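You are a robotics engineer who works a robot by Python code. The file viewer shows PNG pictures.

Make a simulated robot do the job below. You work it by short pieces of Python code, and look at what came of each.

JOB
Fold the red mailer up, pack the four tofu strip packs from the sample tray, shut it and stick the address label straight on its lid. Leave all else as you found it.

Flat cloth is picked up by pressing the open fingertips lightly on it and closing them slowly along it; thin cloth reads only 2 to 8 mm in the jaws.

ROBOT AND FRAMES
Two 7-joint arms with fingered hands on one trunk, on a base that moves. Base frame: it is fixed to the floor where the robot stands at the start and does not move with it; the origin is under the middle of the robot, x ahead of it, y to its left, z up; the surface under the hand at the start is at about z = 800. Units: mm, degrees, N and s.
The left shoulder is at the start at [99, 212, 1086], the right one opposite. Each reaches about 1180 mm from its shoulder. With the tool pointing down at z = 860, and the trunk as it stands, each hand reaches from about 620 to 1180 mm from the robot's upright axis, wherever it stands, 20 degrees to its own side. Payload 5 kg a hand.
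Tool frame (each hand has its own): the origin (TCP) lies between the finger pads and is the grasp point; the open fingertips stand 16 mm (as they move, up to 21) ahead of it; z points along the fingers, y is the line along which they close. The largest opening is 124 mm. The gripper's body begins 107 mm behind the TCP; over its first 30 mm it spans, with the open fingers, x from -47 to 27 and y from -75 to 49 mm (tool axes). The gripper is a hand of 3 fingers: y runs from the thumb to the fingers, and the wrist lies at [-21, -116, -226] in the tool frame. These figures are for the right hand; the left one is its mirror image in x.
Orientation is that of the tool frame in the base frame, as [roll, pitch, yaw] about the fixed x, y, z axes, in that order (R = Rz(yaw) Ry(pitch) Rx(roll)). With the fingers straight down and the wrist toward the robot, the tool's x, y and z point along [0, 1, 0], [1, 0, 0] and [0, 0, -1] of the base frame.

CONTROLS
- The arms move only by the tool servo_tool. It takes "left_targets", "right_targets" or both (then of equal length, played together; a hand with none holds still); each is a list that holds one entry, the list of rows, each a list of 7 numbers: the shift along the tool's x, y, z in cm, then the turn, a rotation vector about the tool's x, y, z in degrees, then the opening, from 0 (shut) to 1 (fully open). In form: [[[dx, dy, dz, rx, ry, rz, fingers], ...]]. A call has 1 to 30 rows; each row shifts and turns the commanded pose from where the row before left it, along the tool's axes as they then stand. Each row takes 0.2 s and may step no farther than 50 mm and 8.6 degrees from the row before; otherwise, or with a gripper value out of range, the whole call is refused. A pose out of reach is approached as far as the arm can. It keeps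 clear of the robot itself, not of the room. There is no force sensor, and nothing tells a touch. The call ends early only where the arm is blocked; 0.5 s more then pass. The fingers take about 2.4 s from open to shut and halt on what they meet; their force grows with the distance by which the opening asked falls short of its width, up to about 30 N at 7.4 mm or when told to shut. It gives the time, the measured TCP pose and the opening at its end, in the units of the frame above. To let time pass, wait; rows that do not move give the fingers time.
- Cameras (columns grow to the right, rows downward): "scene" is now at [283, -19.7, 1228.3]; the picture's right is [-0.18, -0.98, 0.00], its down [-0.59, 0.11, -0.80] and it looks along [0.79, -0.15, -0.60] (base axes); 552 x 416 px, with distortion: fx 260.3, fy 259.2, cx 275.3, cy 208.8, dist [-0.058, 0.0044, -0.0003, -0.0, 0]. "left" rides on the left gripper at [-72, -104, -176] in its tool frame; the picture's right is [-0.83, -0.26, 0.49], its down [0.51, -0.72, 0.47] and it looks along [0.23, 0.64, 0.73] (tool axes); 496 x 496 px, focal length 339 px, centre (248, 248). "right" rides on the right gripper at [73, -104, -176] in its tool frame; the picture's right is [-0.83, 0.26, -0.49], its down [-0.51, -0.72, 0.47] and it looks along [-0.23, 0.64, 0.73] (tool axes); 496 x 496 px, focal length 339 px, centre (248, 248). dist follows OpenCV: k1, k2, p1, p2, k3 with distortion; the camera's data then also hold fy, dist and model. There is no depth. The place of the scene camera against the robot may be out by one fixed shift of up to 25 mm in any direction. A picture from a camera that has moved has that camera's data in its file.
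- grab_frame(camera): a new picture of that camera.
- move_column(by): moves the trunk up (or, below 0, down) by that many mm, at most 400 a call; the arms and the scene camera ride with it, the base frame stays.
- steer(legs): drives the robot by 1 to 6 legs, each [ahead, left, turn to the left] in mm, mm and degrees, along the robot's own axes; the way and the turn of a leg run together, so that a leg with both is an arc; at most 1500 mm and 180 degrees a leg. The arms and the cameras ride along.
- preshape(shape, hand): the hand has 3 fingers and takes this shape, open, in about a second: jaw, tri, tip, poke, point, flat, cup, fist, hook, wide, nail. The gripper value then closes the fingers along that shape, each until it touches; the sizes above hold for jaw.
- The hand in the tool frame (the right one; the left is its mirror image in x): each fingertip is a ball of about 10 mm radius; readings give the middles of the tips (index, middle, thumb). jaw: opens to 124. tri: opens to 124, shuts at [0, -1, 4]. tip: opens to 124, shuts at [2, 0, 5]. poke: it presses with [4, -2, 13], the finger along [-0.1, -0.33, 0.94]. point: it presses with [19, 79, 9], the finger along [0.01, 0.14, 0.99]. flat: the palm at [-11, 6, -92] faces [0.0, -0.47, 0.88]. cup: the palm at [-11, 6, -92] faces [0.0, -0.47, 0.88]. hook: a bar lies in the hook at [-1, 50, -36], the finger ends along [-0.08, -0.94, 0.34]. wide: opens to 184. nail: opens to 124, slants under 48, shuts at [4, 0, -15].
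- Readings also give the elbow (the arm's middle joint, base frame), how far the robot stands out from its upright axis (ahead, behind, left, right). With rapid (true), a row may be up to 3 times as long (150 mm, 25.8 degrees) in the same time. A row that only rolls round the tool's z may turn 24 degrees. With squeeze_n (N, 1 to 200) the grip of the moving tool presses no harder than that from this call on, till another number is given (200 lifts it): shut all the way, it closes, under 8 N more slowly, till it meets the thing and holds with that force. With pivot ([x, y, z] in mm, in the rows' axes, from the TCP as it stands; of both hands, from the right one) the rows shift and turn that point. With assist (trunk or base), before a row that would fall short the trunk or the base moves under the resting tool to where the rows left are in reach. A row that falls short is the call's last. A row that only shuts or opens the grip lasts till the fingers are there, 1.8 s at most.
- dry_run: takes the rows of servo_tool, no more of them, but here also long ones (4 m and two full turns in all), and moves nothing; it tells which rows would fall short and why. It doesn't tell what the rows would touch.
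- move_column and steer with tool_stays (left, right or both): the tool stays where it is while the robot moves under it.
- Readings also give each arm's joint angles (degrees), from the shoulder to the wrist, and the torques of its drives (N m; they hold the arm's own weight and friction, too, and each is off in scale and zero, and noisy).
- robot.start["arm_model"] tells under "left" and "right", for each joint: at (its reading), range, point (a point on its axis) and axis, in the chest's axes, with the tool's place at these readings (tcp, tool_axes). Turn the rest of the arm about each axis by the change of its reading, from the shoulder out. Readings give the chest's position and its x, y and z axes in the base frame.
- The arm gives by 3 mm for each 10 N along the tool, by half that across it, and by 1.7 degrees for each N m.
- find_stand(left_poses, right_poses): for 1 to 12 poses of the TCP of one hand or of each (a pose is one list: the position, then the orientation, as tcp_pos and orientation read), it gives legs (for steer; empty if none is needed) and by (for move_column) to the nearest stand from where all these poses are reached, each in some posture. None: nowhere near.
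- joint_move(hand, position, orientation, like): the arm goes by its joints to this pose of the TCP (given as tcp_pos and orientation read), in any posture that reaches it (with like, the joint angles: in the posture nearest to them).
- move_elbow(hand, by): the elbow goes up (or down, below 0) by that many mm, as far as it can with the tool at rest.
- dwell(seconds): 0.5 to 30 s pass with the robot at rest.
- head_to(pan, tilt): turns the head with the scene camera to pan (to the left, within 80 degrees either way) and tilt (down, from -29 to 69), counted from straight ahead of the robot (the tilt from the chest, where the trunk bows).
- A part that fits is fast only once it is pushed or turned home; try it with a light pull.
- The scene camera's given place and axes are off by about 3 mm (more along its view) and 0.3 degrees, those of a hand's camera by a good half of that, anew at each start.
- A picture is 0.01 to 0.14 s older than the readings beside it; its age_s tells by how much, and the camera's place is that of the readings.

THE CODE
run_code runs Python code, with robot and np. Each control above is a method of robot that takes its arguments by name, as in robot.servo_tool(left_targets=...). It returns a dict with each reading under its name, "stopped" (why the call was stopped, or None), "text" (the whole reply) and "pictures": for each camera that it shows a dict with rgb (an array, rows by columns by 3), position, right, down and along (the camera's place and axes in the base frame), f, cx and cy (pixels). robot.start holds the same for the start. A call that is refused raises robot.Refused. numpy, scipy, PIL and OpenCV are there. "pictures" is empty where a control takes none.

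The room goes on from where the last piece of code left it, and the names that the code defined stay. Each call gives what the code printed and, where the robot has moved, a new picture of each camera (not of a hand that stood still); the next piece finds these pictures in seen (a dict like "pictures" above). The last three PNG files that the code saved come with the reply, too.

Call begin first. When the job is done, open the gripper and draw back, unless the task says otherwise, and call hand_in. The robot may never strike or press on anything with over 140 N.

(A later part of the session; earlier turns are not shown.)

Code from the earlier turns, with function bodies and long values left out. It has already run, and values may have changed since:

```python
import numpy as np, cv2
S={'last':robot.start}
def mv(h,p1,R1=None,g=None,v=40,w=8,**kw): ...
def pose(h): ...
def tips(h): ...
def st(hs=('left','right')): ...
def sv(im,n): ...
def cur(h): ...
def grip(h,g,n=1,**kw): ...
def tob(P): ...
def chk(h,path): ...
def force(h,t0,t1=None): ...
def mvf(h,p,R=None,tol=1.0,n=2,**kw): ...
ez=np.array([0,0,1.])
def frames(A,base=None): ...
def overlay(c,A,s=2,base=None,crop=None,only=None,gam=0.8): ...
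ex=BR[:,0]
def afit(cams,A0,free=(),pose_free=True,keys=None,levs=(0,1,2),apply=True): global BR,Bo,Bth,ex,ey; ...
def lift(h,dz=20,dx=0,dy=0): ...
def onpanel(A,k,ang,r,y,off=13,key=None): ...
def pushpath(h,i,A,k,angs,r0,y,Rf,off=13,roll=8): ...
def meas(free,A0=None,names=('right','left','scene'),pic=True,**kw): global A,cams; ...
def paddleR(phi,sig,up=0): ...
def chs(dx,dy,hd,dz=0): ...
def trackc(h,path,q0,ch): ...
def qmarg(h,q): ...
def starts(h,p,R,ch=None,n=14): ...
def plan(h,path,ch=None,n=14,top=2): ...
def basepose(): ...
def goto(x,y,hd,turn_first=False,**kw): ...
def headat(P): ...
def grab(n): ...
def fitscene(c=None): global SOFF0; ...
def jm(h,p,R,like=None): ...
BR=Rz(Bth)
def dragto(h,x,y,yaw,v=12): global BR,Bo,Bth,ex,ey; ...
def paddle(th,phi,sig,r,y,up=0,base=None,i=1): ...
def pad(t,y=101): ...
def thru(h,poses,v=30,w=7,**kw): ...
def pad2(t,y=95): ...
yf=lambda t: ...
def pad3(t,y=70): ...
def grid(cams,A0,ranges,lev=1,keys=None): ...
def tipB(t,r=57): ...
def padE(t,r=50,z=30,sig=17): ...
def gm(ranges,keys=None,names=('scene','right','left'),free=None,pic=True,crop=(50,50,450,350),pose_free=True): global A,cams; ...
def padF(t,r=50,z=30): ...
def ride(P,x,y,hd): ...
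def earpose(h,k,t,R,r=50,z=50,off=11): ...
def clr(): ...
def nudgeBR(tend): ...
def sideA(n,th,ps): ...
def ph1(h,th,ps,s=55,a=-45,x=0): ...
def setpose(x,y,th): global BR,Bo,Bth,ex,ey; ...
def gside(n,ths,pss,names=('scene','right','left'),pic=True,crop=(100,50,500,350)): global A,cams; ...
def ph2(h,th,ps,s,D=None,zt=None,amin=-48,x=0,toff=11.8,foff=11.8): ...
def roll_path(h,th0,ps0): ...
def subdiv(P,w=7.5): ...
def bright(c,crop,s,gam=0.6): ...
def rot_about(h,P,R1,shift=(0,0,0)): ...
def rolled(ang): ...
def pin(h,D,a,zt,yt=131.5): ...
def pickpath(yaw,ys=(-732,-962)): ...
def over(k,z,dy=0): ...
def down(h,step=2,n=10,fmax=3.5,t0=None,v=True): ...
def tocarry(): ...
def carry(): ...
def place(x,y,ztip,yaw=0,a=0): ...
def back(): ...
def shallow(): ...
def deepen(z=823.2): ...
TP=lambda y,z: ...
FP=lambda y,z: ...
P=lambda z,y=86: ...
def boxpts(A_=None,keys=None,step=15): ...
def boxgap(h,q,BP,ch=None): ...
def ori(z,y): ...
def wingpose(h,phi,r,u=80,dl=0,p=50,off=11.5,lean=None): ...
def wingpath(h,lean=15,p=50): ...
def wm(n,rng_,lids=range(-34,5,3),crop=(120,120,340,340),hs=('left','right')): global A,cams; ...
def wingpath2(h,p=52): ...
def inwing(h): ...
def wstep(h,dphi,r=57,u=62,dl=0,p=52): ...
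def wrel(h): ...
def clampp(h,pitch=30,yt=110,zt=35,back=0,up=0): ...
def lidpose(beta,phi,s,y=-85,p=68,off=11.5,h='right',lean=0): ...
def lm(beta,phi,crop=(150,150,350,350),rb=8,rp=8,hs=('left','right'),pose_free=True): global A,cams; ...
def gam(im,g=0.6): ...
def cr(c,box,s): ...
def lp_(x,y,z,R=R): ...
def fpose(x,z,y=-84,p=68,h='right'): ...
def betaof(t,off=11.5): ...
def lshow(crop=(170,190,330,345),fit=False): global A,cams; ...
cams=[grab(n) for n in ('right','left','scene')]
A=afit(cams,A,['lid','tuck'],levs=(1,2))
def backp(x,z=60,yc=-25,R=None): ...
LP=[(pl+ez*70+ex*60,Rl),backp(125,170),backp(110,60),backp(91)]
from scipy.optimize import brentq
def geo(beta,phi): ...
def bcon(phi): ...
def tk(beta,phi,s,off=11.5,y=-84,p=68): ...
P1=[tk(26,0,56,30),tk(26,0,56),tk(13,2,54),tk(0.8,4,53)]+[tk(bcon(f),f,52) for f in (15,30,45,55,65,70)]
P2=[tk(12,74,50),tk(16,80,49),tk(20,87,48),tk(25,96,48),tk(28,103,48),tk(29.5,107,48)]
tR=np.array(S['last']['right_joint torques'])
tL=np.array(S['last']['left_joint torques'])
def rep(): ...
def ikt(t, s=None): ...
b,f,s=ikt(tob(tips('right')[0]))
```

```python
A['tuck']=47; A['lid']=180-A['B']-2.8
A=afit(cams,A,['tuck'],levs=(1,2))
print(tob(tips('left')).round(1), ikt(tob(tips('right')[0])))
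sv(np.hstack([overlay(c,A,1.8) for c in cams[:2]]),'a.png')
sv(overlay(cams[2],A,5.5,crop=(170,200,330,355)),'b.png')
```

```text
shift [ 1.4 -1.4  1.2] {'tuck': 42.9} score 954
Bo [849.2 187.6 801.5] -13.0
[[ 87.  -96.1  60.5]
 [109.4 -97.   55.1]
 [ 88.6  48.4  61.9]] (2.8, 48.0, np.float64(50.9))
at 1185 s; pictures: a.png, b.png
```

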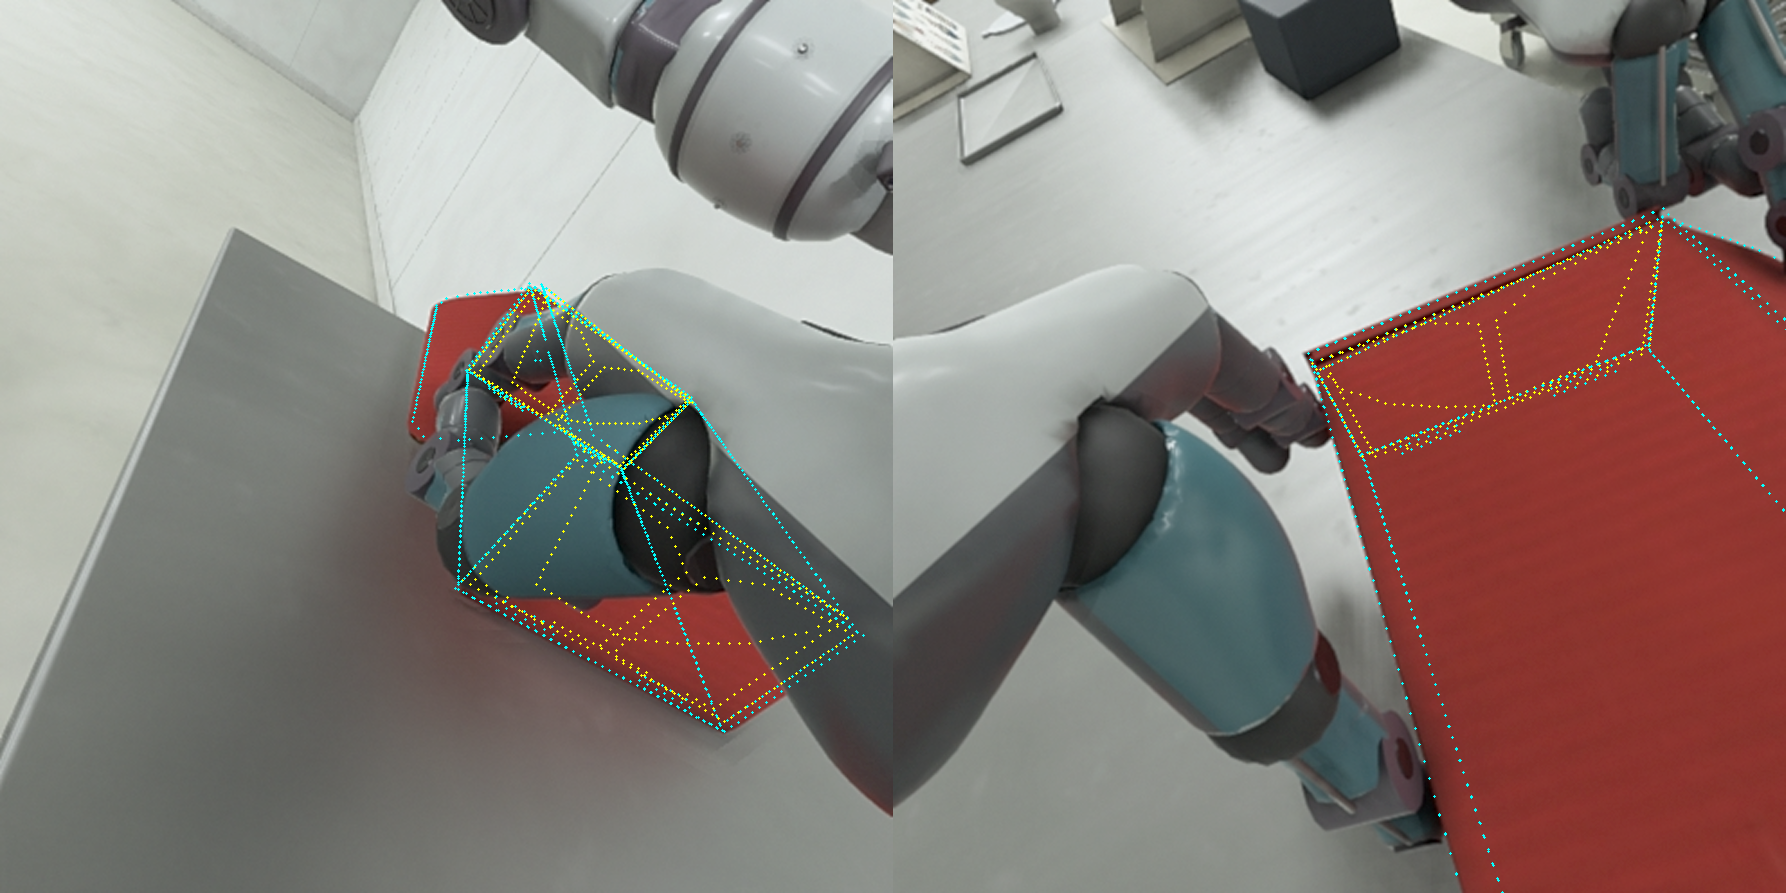

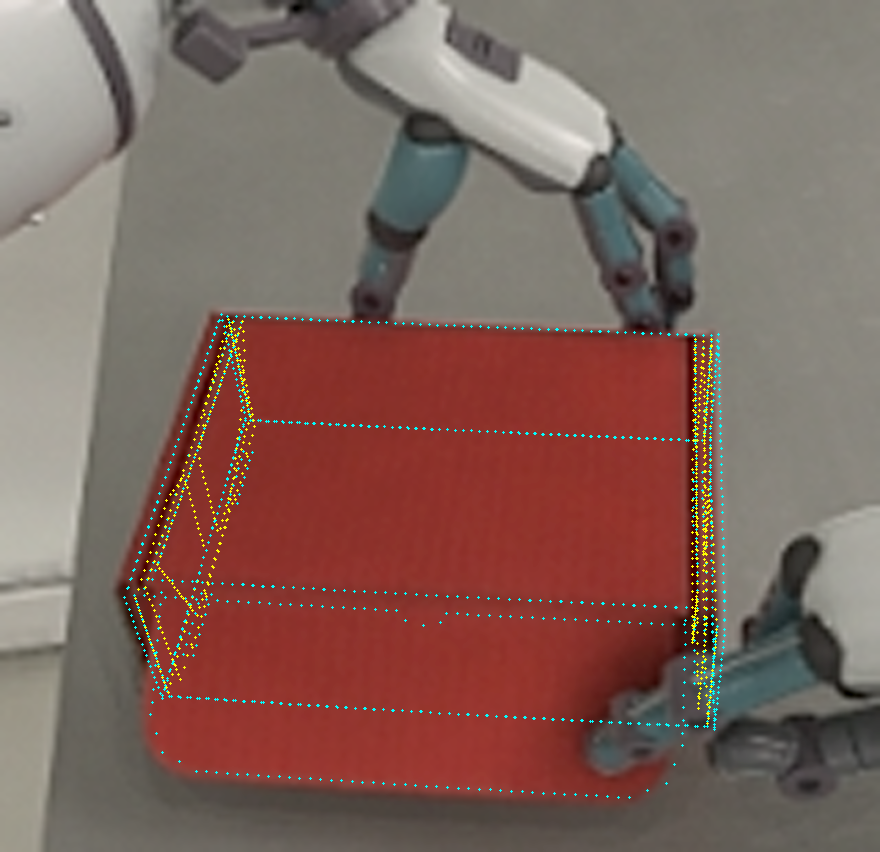

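```python
setpose(849.7,189.3,-13.1)
def ball(beta,phi,s,off=11.5):
    C,u,n=geo(beta,phi); return C+s*u+off*n
def bto(xz,v=3,y=None):
    t=tob(tips('right')[0]); d=np.array([xz[0]-t[0],0 if y is None else y-t[1],xz[1]-t[2]])
    mv('right',cur('right')[0]+BR@d,v=v)
for f,s in ((56,52),(63,52),(69,52),(74,52)):
    bto(ball(bcon(f),f,s)); rep(); print(ikt(tob(tips('right')[0])))
b,f,s=ikt(tob(tips('right')[0]))
A['lid']=180-A['B']-b; A['tuck']=f
lshow(crop=(170,200,330,355))
```

```text
R [[-111.9, -83.3, 54.8], [-116.2, -133.3, 68.0]] [-3.7  2.9  2.1] L [[87.4, -97.8, 60.5], [89.1, 45.9, 62.2]] [ 4.6 -0.5 -0.6]
(3.5, 55.5, np.float64(50.2))
R [[-111.0, -82.0, 51.0], [-114.8, -132.6, 65.0]] [-4.2  1.8  3.5] L [[86.4, -96.3, 60.9], [86.9, 43.6, 62.3]] [ 4.8 -0.   0.5]
(4.1, 60.2, np.float64(53.1))
R [[-106.9, -83.8, 50.8], [-109.2, -132.9, 64.9]] [-5.7  3.1  1. ] L [[88.0, -98.1, 60.8], [88.5, 42.8, 62.4]] [ 5.3  1.  -0.5]
(5.1, 66.4, np.float64(52.5))
R [[-101.4, -84.1, 48.3], [-104.6, -131.9, 63.7]] [-7.3  4.  -2.3] L [[90.9, -102.9, 62.3], [89.3, 42.5, 62.5]] [ 7.8  2.  -1.6]
(9.6, 80.3, np.float64(61.9))
at 1190 s; pictures: scene, right, left, a.png, b.png, c.png
```

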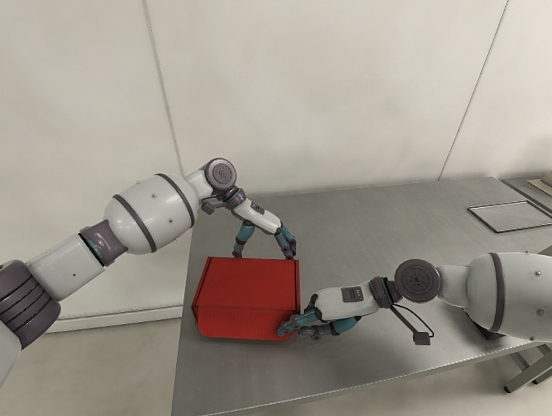

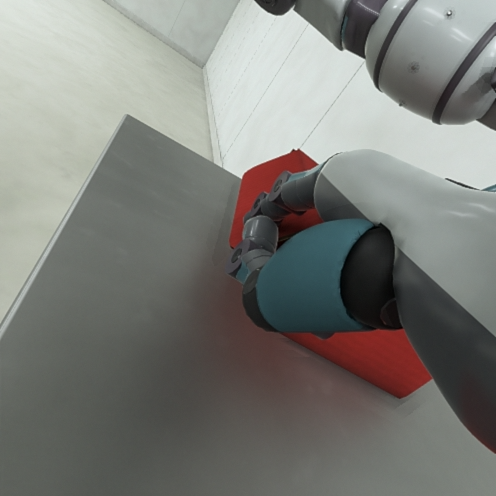

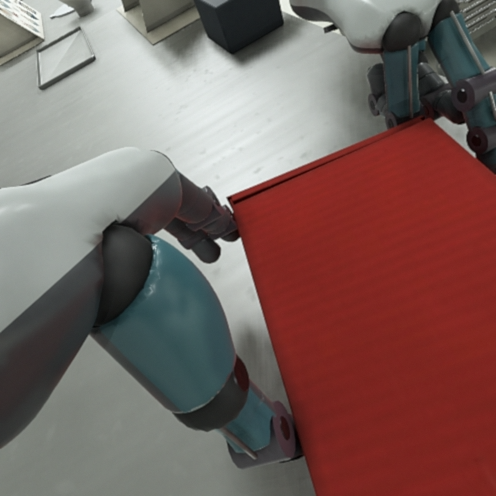

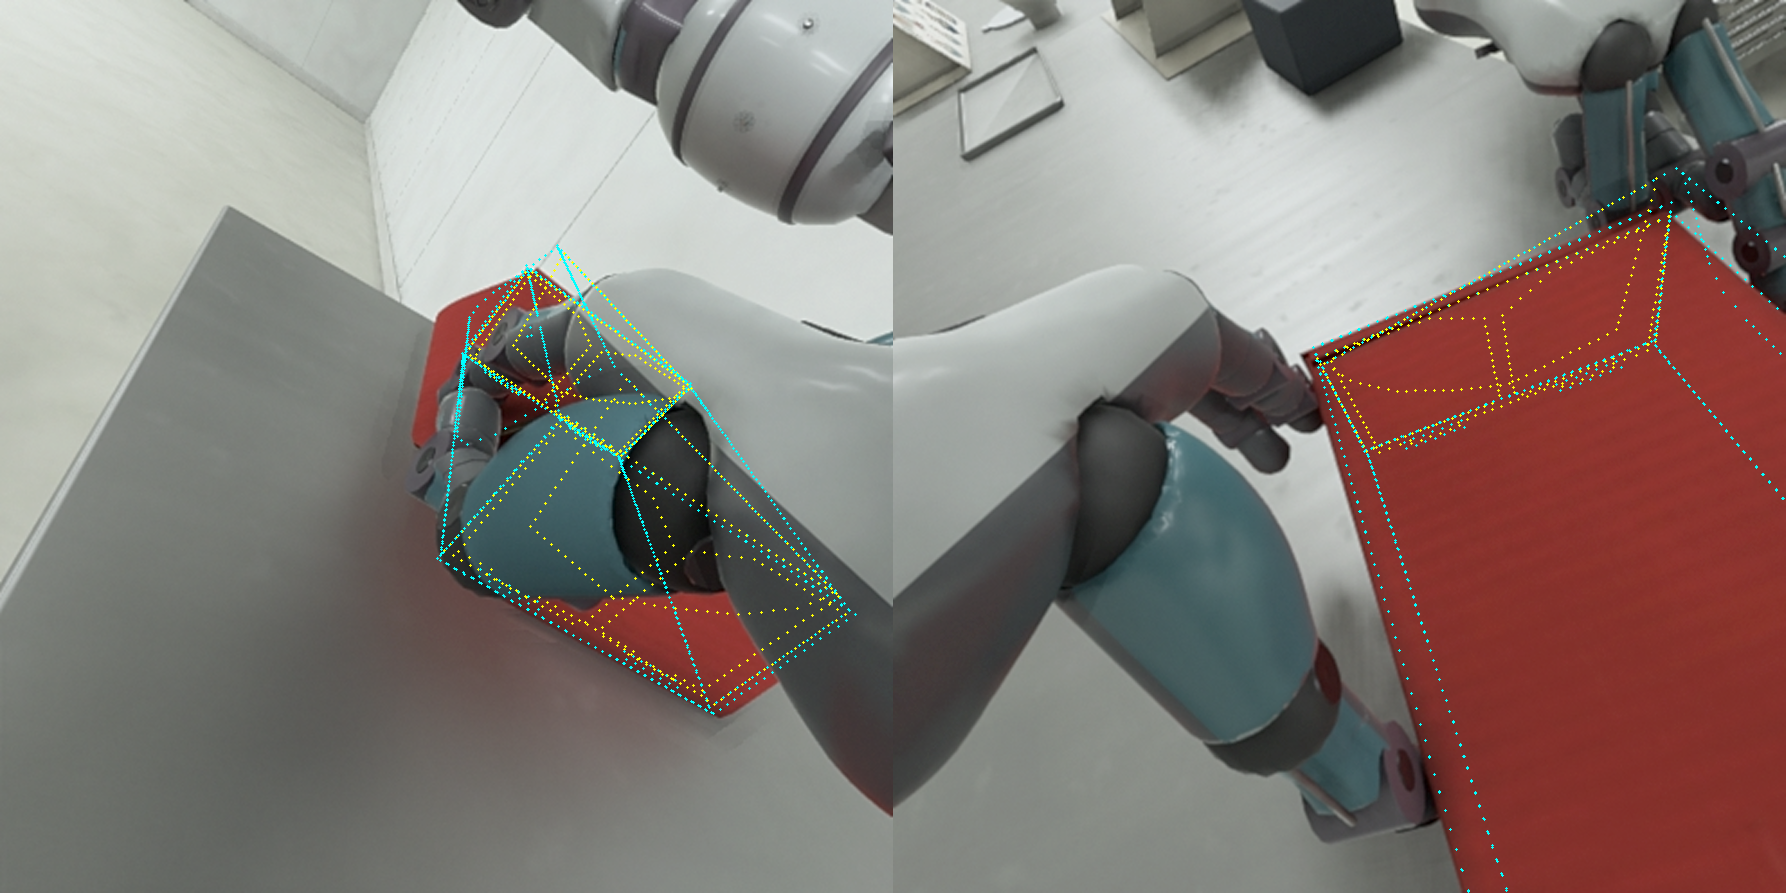

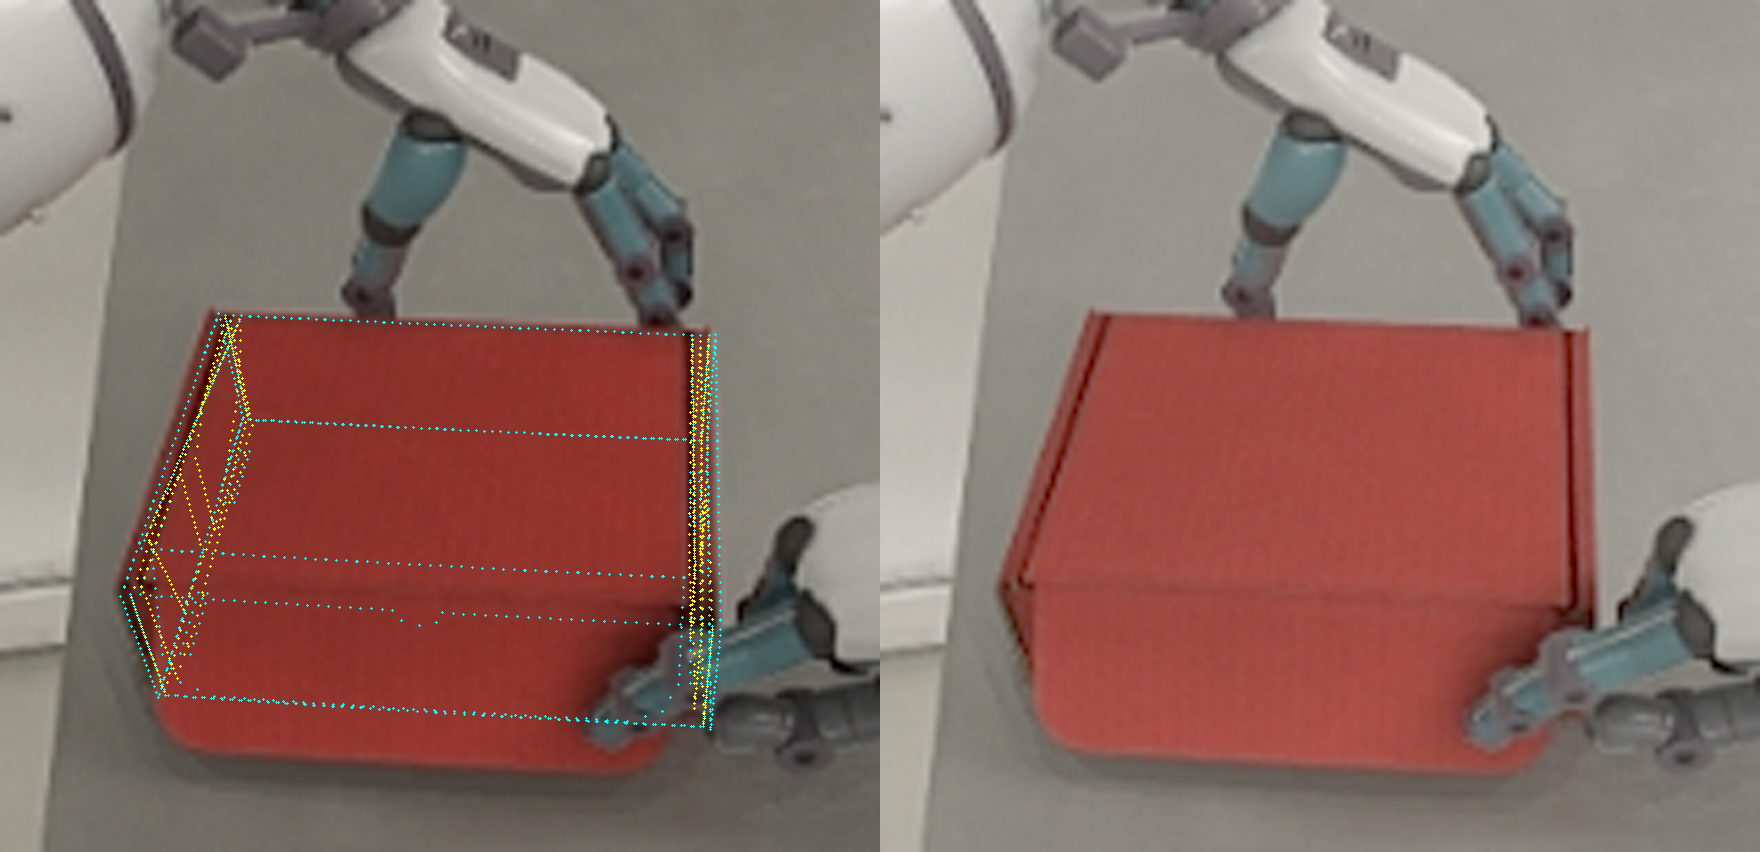

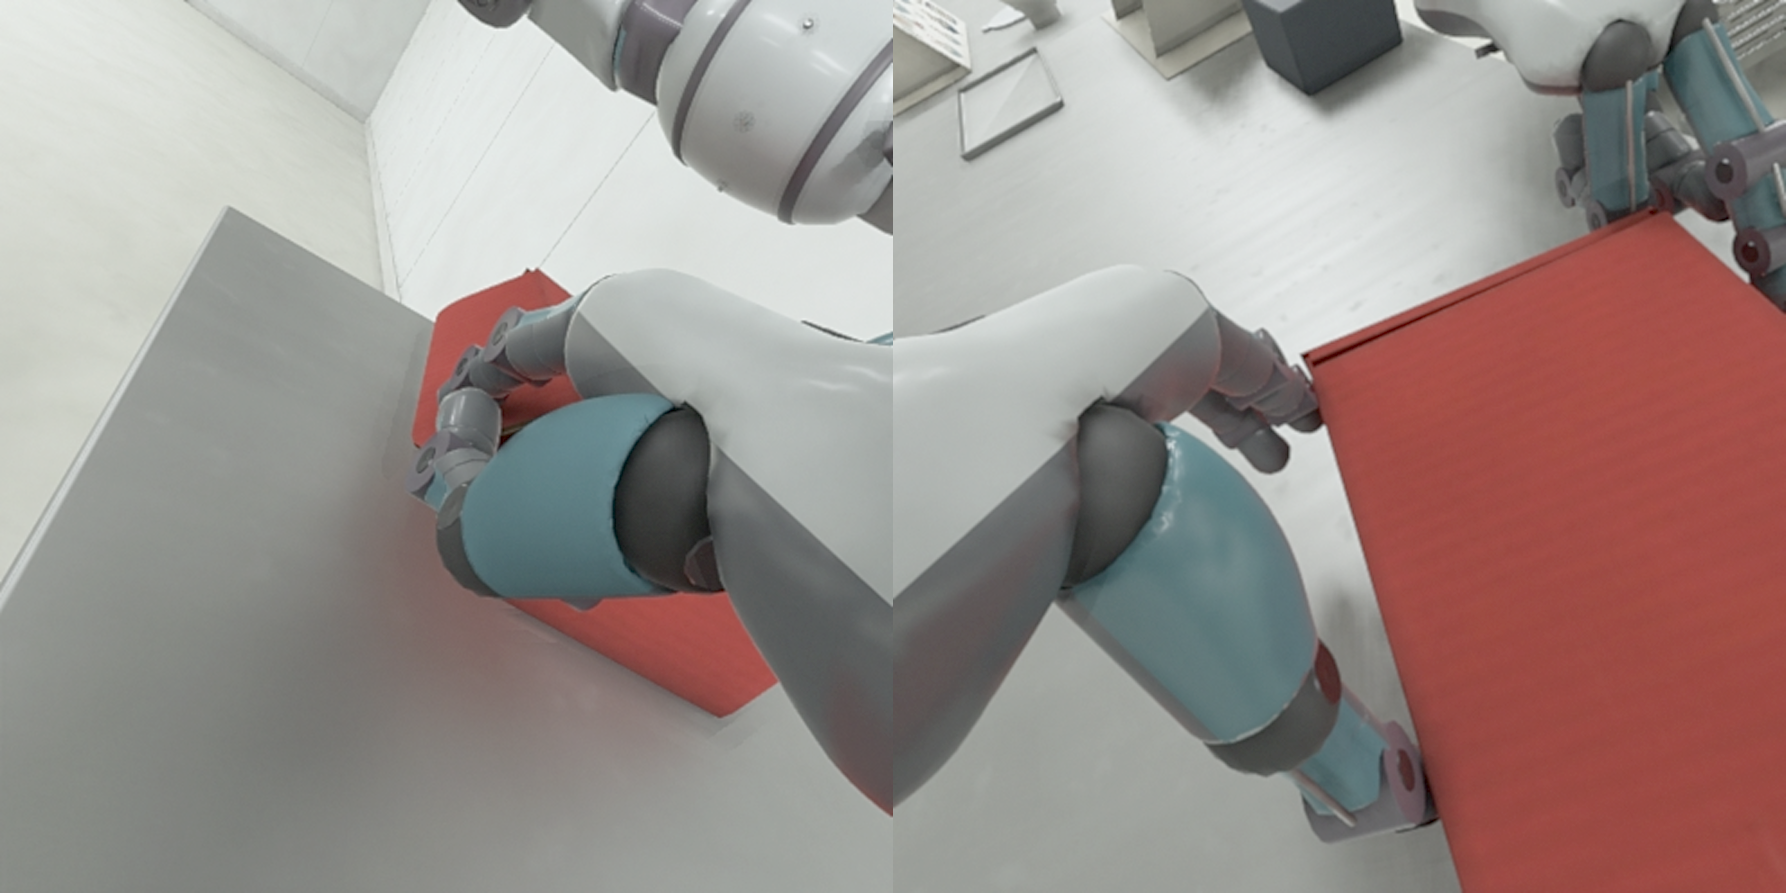

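```python
A.update(B=90,lid=87,tuck=60); setpose(851,189.3,-12.3)
A=afit(cams,A,['tuck','lid','B'],levs=(1,2))
F=frames(A)
print(tob(tips('left')).round(1), tob(tips('right')).round(1),(np.linalg.inv(F['tuck'])@np.r_[tips('right')[0],1]).round(1), 180-A['B']-A['lid'])
sv(np.hstack([overlay(c,A,1.8) for c in cams[:2]]),'a.png')
sv(overlay(cams[2],A,5.5,crop=(170,200,330,355)),'b.png')
print(S['last']['right_fingertips'], tob(cur('right')[0])-tob(pose('right')[0]))
```

```text
shift [ 2.4 -1.  -0.3] {'tuck': 55.6, 'lid': 87.4, 'B': 90.0} score 985
Bo [853.4 188.2 801.5] -12.6
[[  86.2 -103.5   62.3]
 [ 106.7  -98.5   54.8]
 [  85.9   41.9   62.5]] [[-105.9  -82.9   48.3]
 [ -72.5 -187.5   80.3]
 [-109.6 -130.7   63.7]] [ 48.5 -82.9  -3.7   1. ] 2.5999999999999943
[[19.3, 75.7, -0.1], [-14.3, -8.8, -69.5], [22.9, 37.3, -32.5]] [ 6.19312495 -0.33270292  0.37791223]
at 1190 s; pictures: a.png, b.png
```

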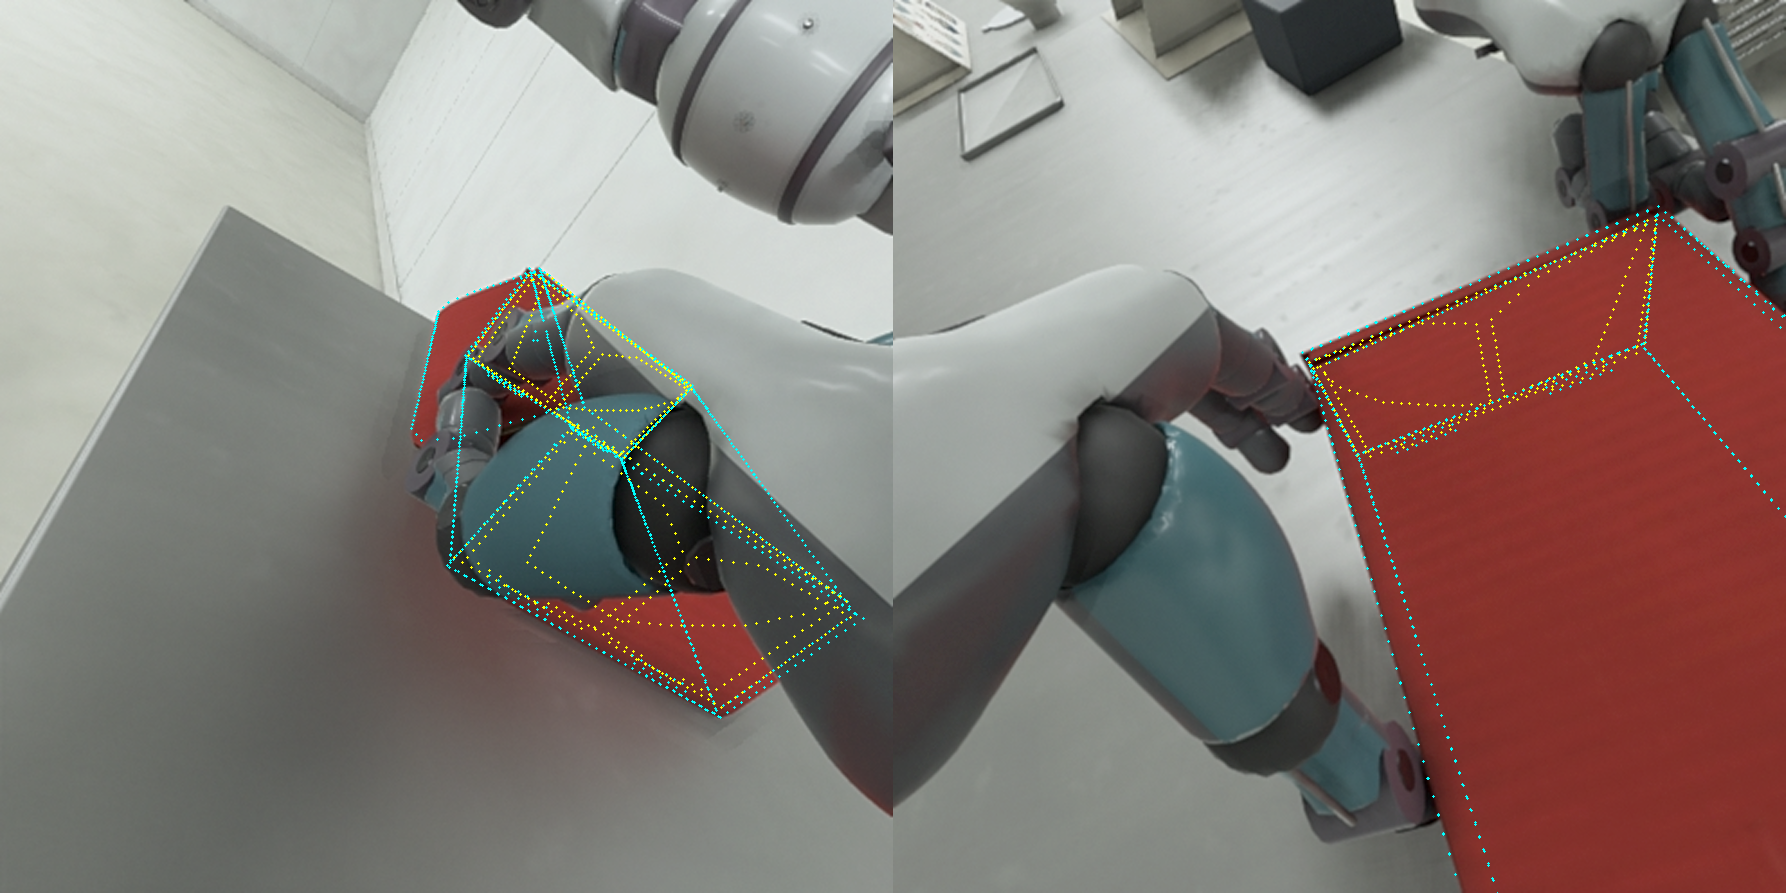

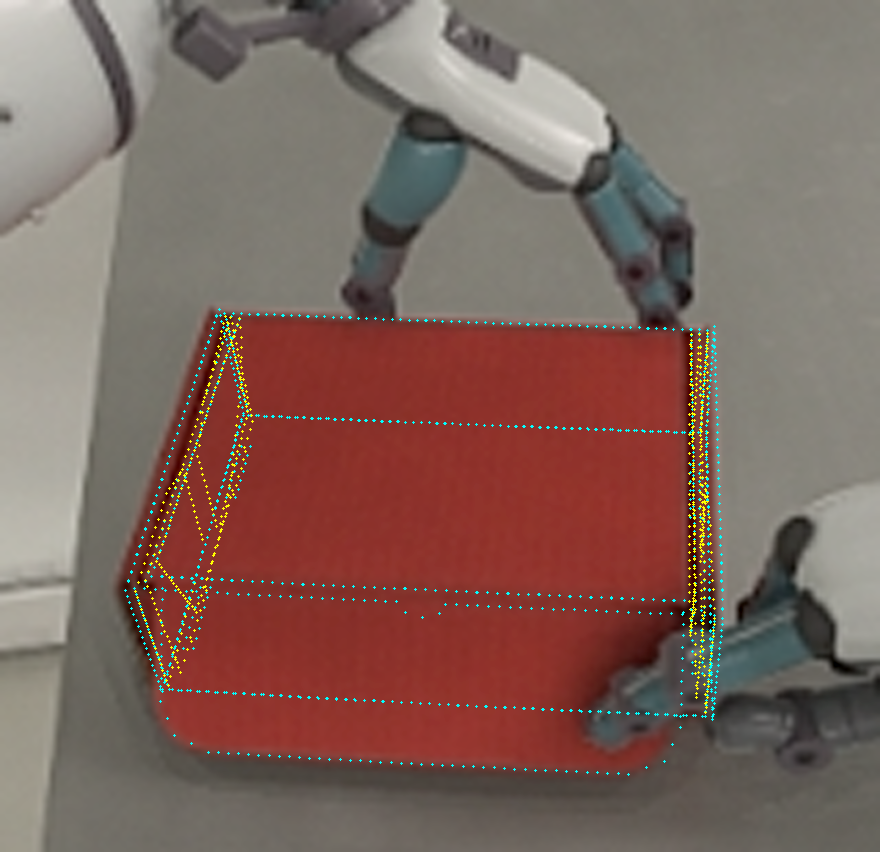

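```python
setpose(852,189,-12.6); Hx,Hz=77.0,77.9
for b,f in ((3,62),(7,68),(12,75),(16,81),(20,88),(25,96),(28,103),(29.5,107)): print(b,f,ball(b,f,48).round(1),(geo(b,f)[0]+71.6*geo(b,f)[1]).round(1), round(bcon(min(f,95)),1))
print(tob(tips('right')[0]))
def ik2(t,s,off=11.5):
    from scipy.optimize import fsolve
    return fsolve(lambda x:ball(x[0],x[1],s,off)-np.array([t[0],t[2]]),[15,80]).round(1)
def bd(dx,dz,v=3): mv('right',cur('right')[0]+ex*dx+ez*dz,v=v); rep(); print(ik2(tob(tips('right')[0]),48))
bd(0,10); bd(2,12)
b,f=ik2(tob(tips('right')[0]),48)
A['lid']=180-A['B']-b; A['tuck']=f
lshow(crop=(170,200,330,355))
```

```text
3 62 [-107.6   50.5] [-109.9   24.4] 3.8
7 68 [-105.4   59.8] [-106.8   33.6] 4.7
12 75 [-101.9   71.6] [-102.4   45.3] 6.4
16 81 [-98.1  80.7] [-97.6  54.4] 8.8
20 88 [-92.8  89.1] [-91.   62.9] 13.5
25 96 [-85.6  99.7] [-82.4  73.7] 21.2
28 103 [-79.1 105. ] [-74.1  79.3] 21.2
29.5 107 [-75.3 107.5] [-69.2  82. ] 21.2
[-104.39037672  -83.39128412   48.25099319]
R [[-100.0, -83.3, 57.3], [-105.5, -131.1, 72.7]] [-3.5  4.9 -4.3] L [[85.7, -98.8, 62.5], [85.9, 39.8, 63.2]] [ 6.7 -1.6  2.1]
[ 7.6 76.4]
R [[-97.3, -82.5, 74.1], [-103.6, -131.8, 87.1]] [-0.6  4.7 -3.6] L [[84.5, -99.3, 62.5], [85.3, 38.6, 63.0]] [ 4.  -2.1  0.7]
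[14.1 82.2]
at 1196 s; pictures: scene, right, a.png, b.png, c.png
```

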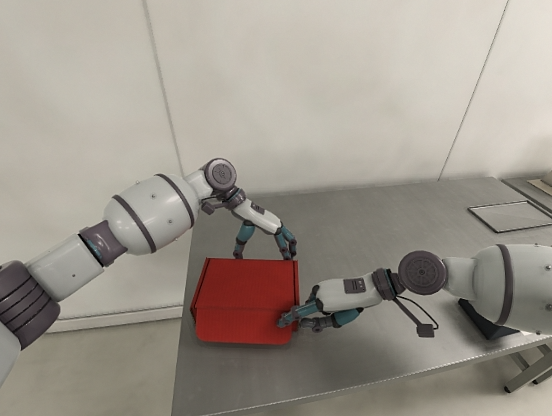

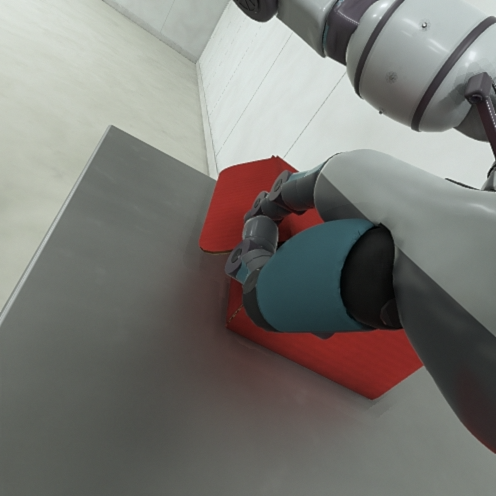

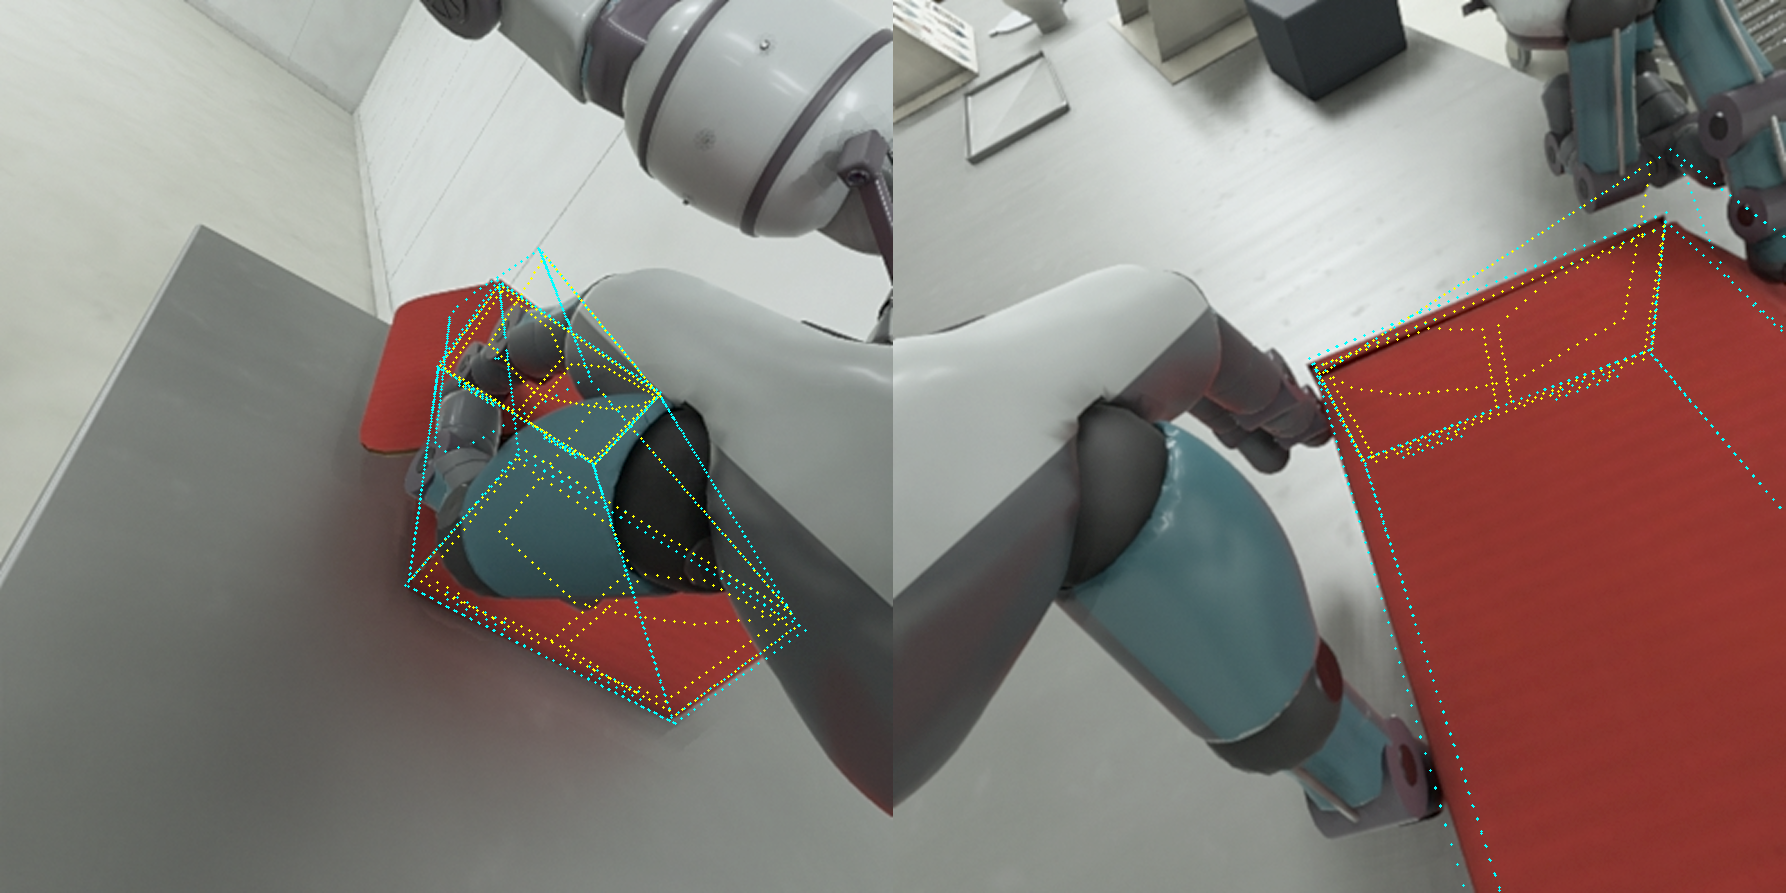

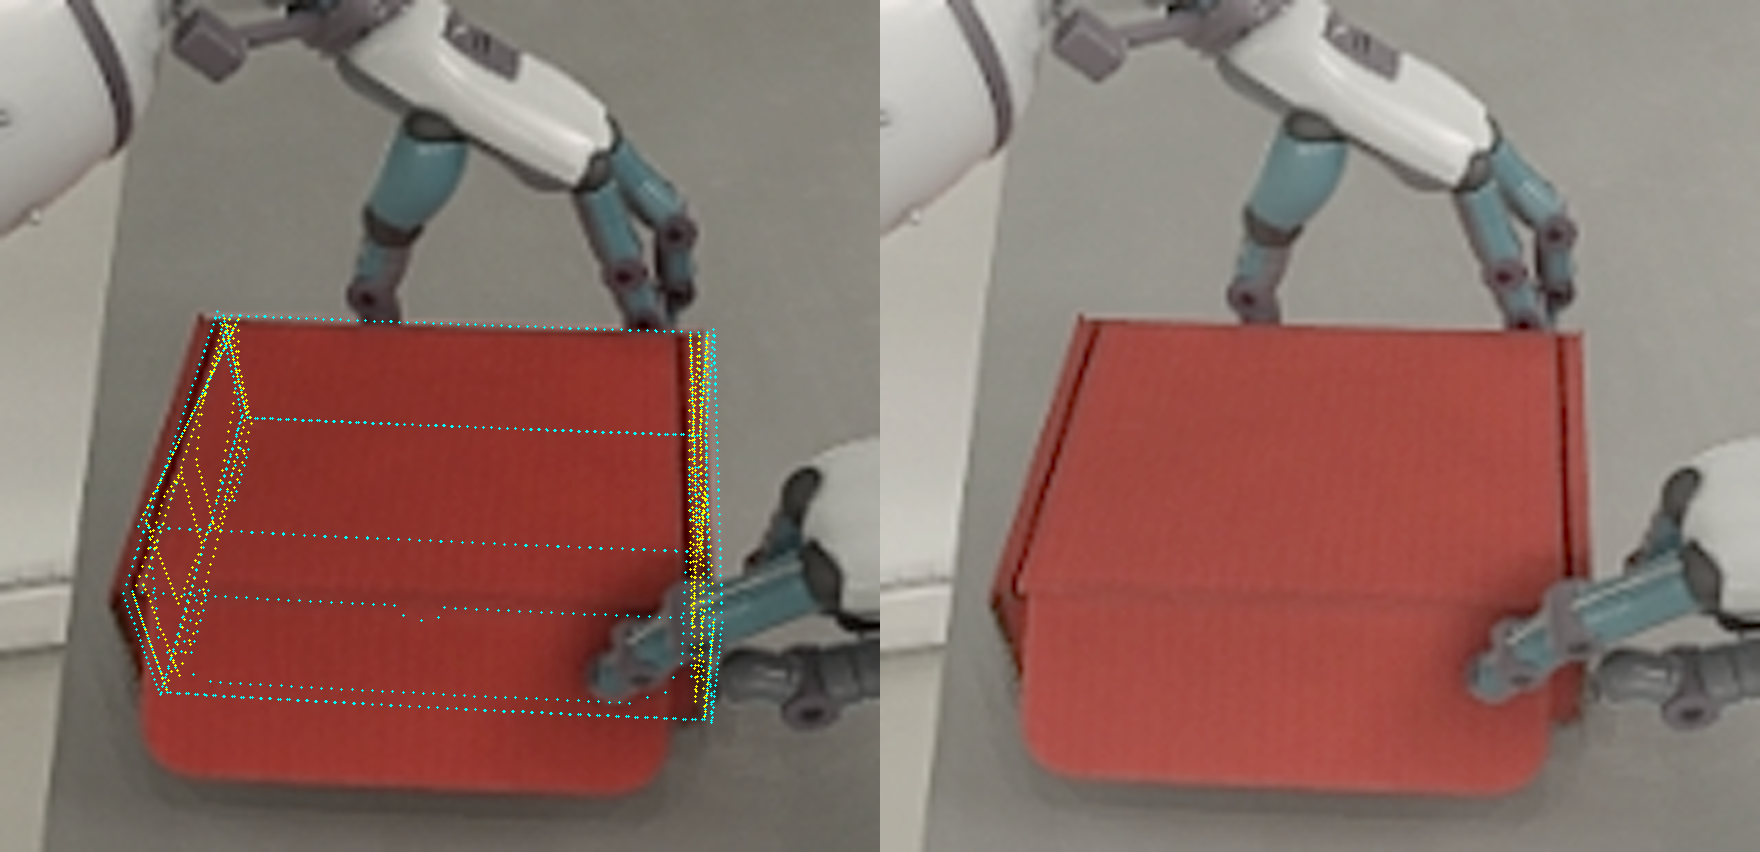

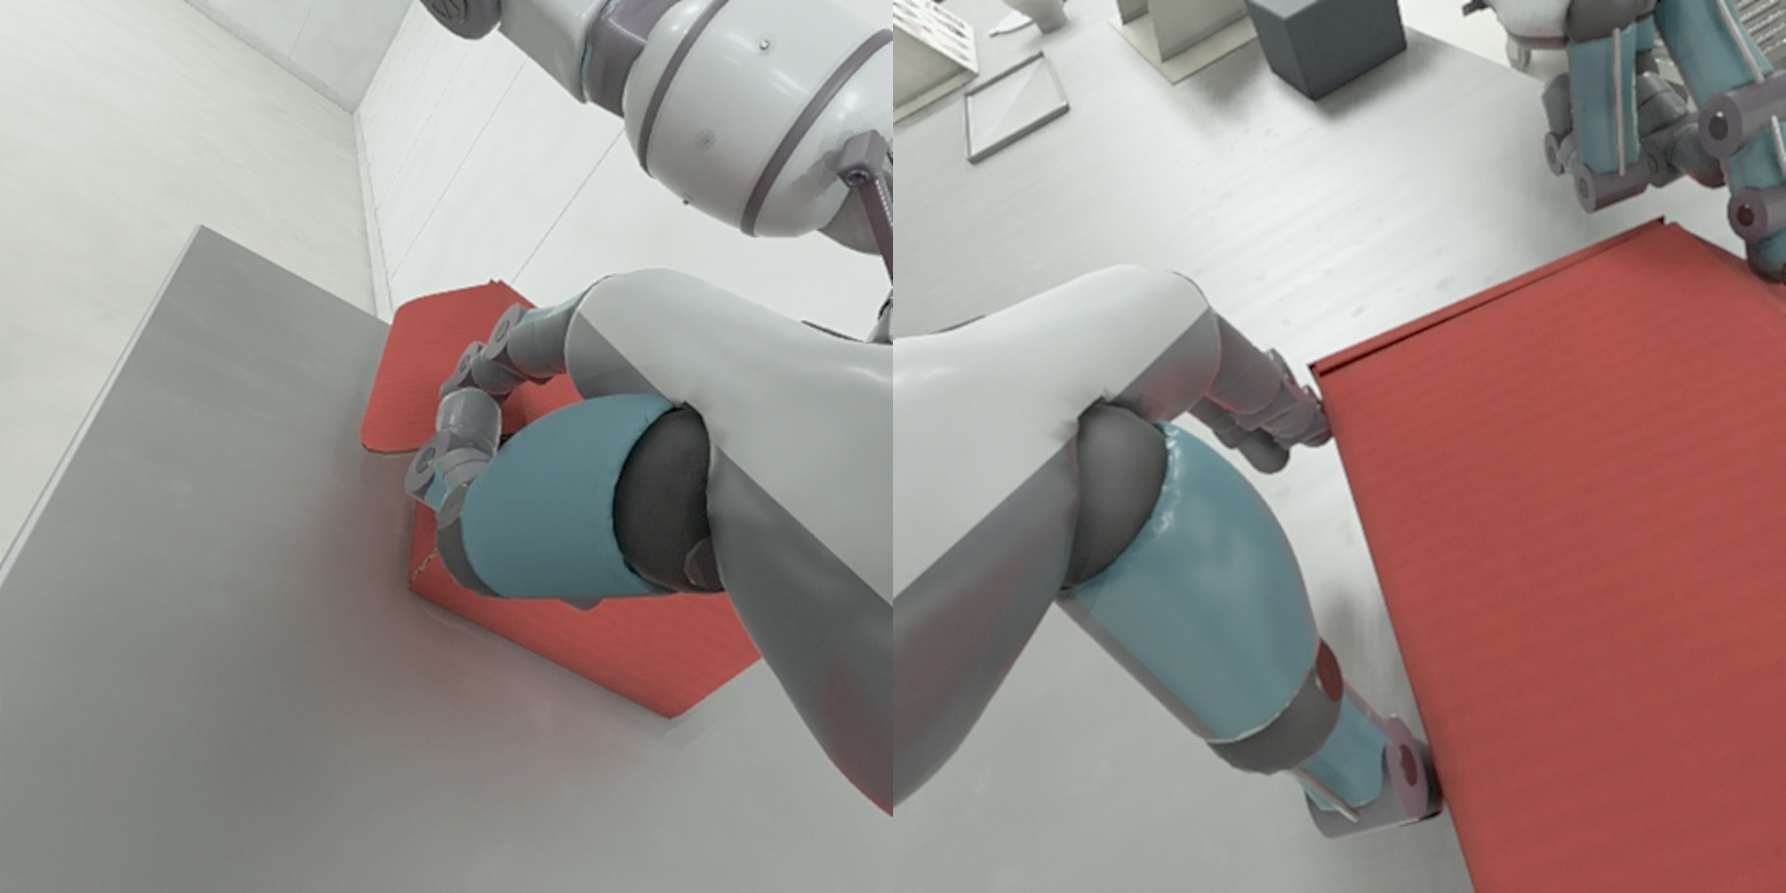

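```python
thru('right',[fpose(-104,85),fpose(-112,110),fpose(-125,140),fpose(-150,160),fpose(-170,150,-74)],v=8)
cams=[grab(n) for n in ('right','left','scene')]
A['B']=89.5
A=grid(cams,A,{'lid':list(np.arange(56,84,2.)),'tuck':list(np.arange(15,50,4.))},keys=['lid','tuck','wL','wR'])
A=afit(cams,A,['lid','tuck','B'],levs=(1,2))
print('beta',180-A['B']-A['lid'],A); rep()
lshow(crop=(170,200,330,355))
```

```text
[(318, (np.float64(78.0), np.float64(39.0))), (317, (np.float64(78.0), np.float64(35.0))), (314, (np.float64(78.0), np.float64(43.0))), (310, (np.float64(78.0), np.float64(47.0)))]
shift [-3.   0.3  0. ] {'lid': 77.3, 'tuck': 40.9, 'B': 89.5} score 977
Bo [849.  189.3 801.5] -12.6
beta 13.200000000000003 {'F': 90.6, 'B': 89.5, 'lid': 77.3, 'wL': 89.0, 'wR': 89.0, 'tuck': 40.9, 'eBL': 92.0, 'eFL': 87.9, 'eFR': 91.0, 'eBR': 91.0, 'L': 90.0, 'sL': 90.0, 'iL': 90.0, 'R': 90.0, 'sR': 90.0, 'iR': 90.0}
R [[-169.5, -74.9, 150.4], [-173.2, -124.6, 165.5]] [ 0.8 -4.7  4.1] L [[86.8, -99.4, 60.2], [88.4, 46.1, 60.8]] [ 0.2 -0.3 -0.2]
at 1201 s; pictures: scene, right, left, a.png, b.png, c.png
```

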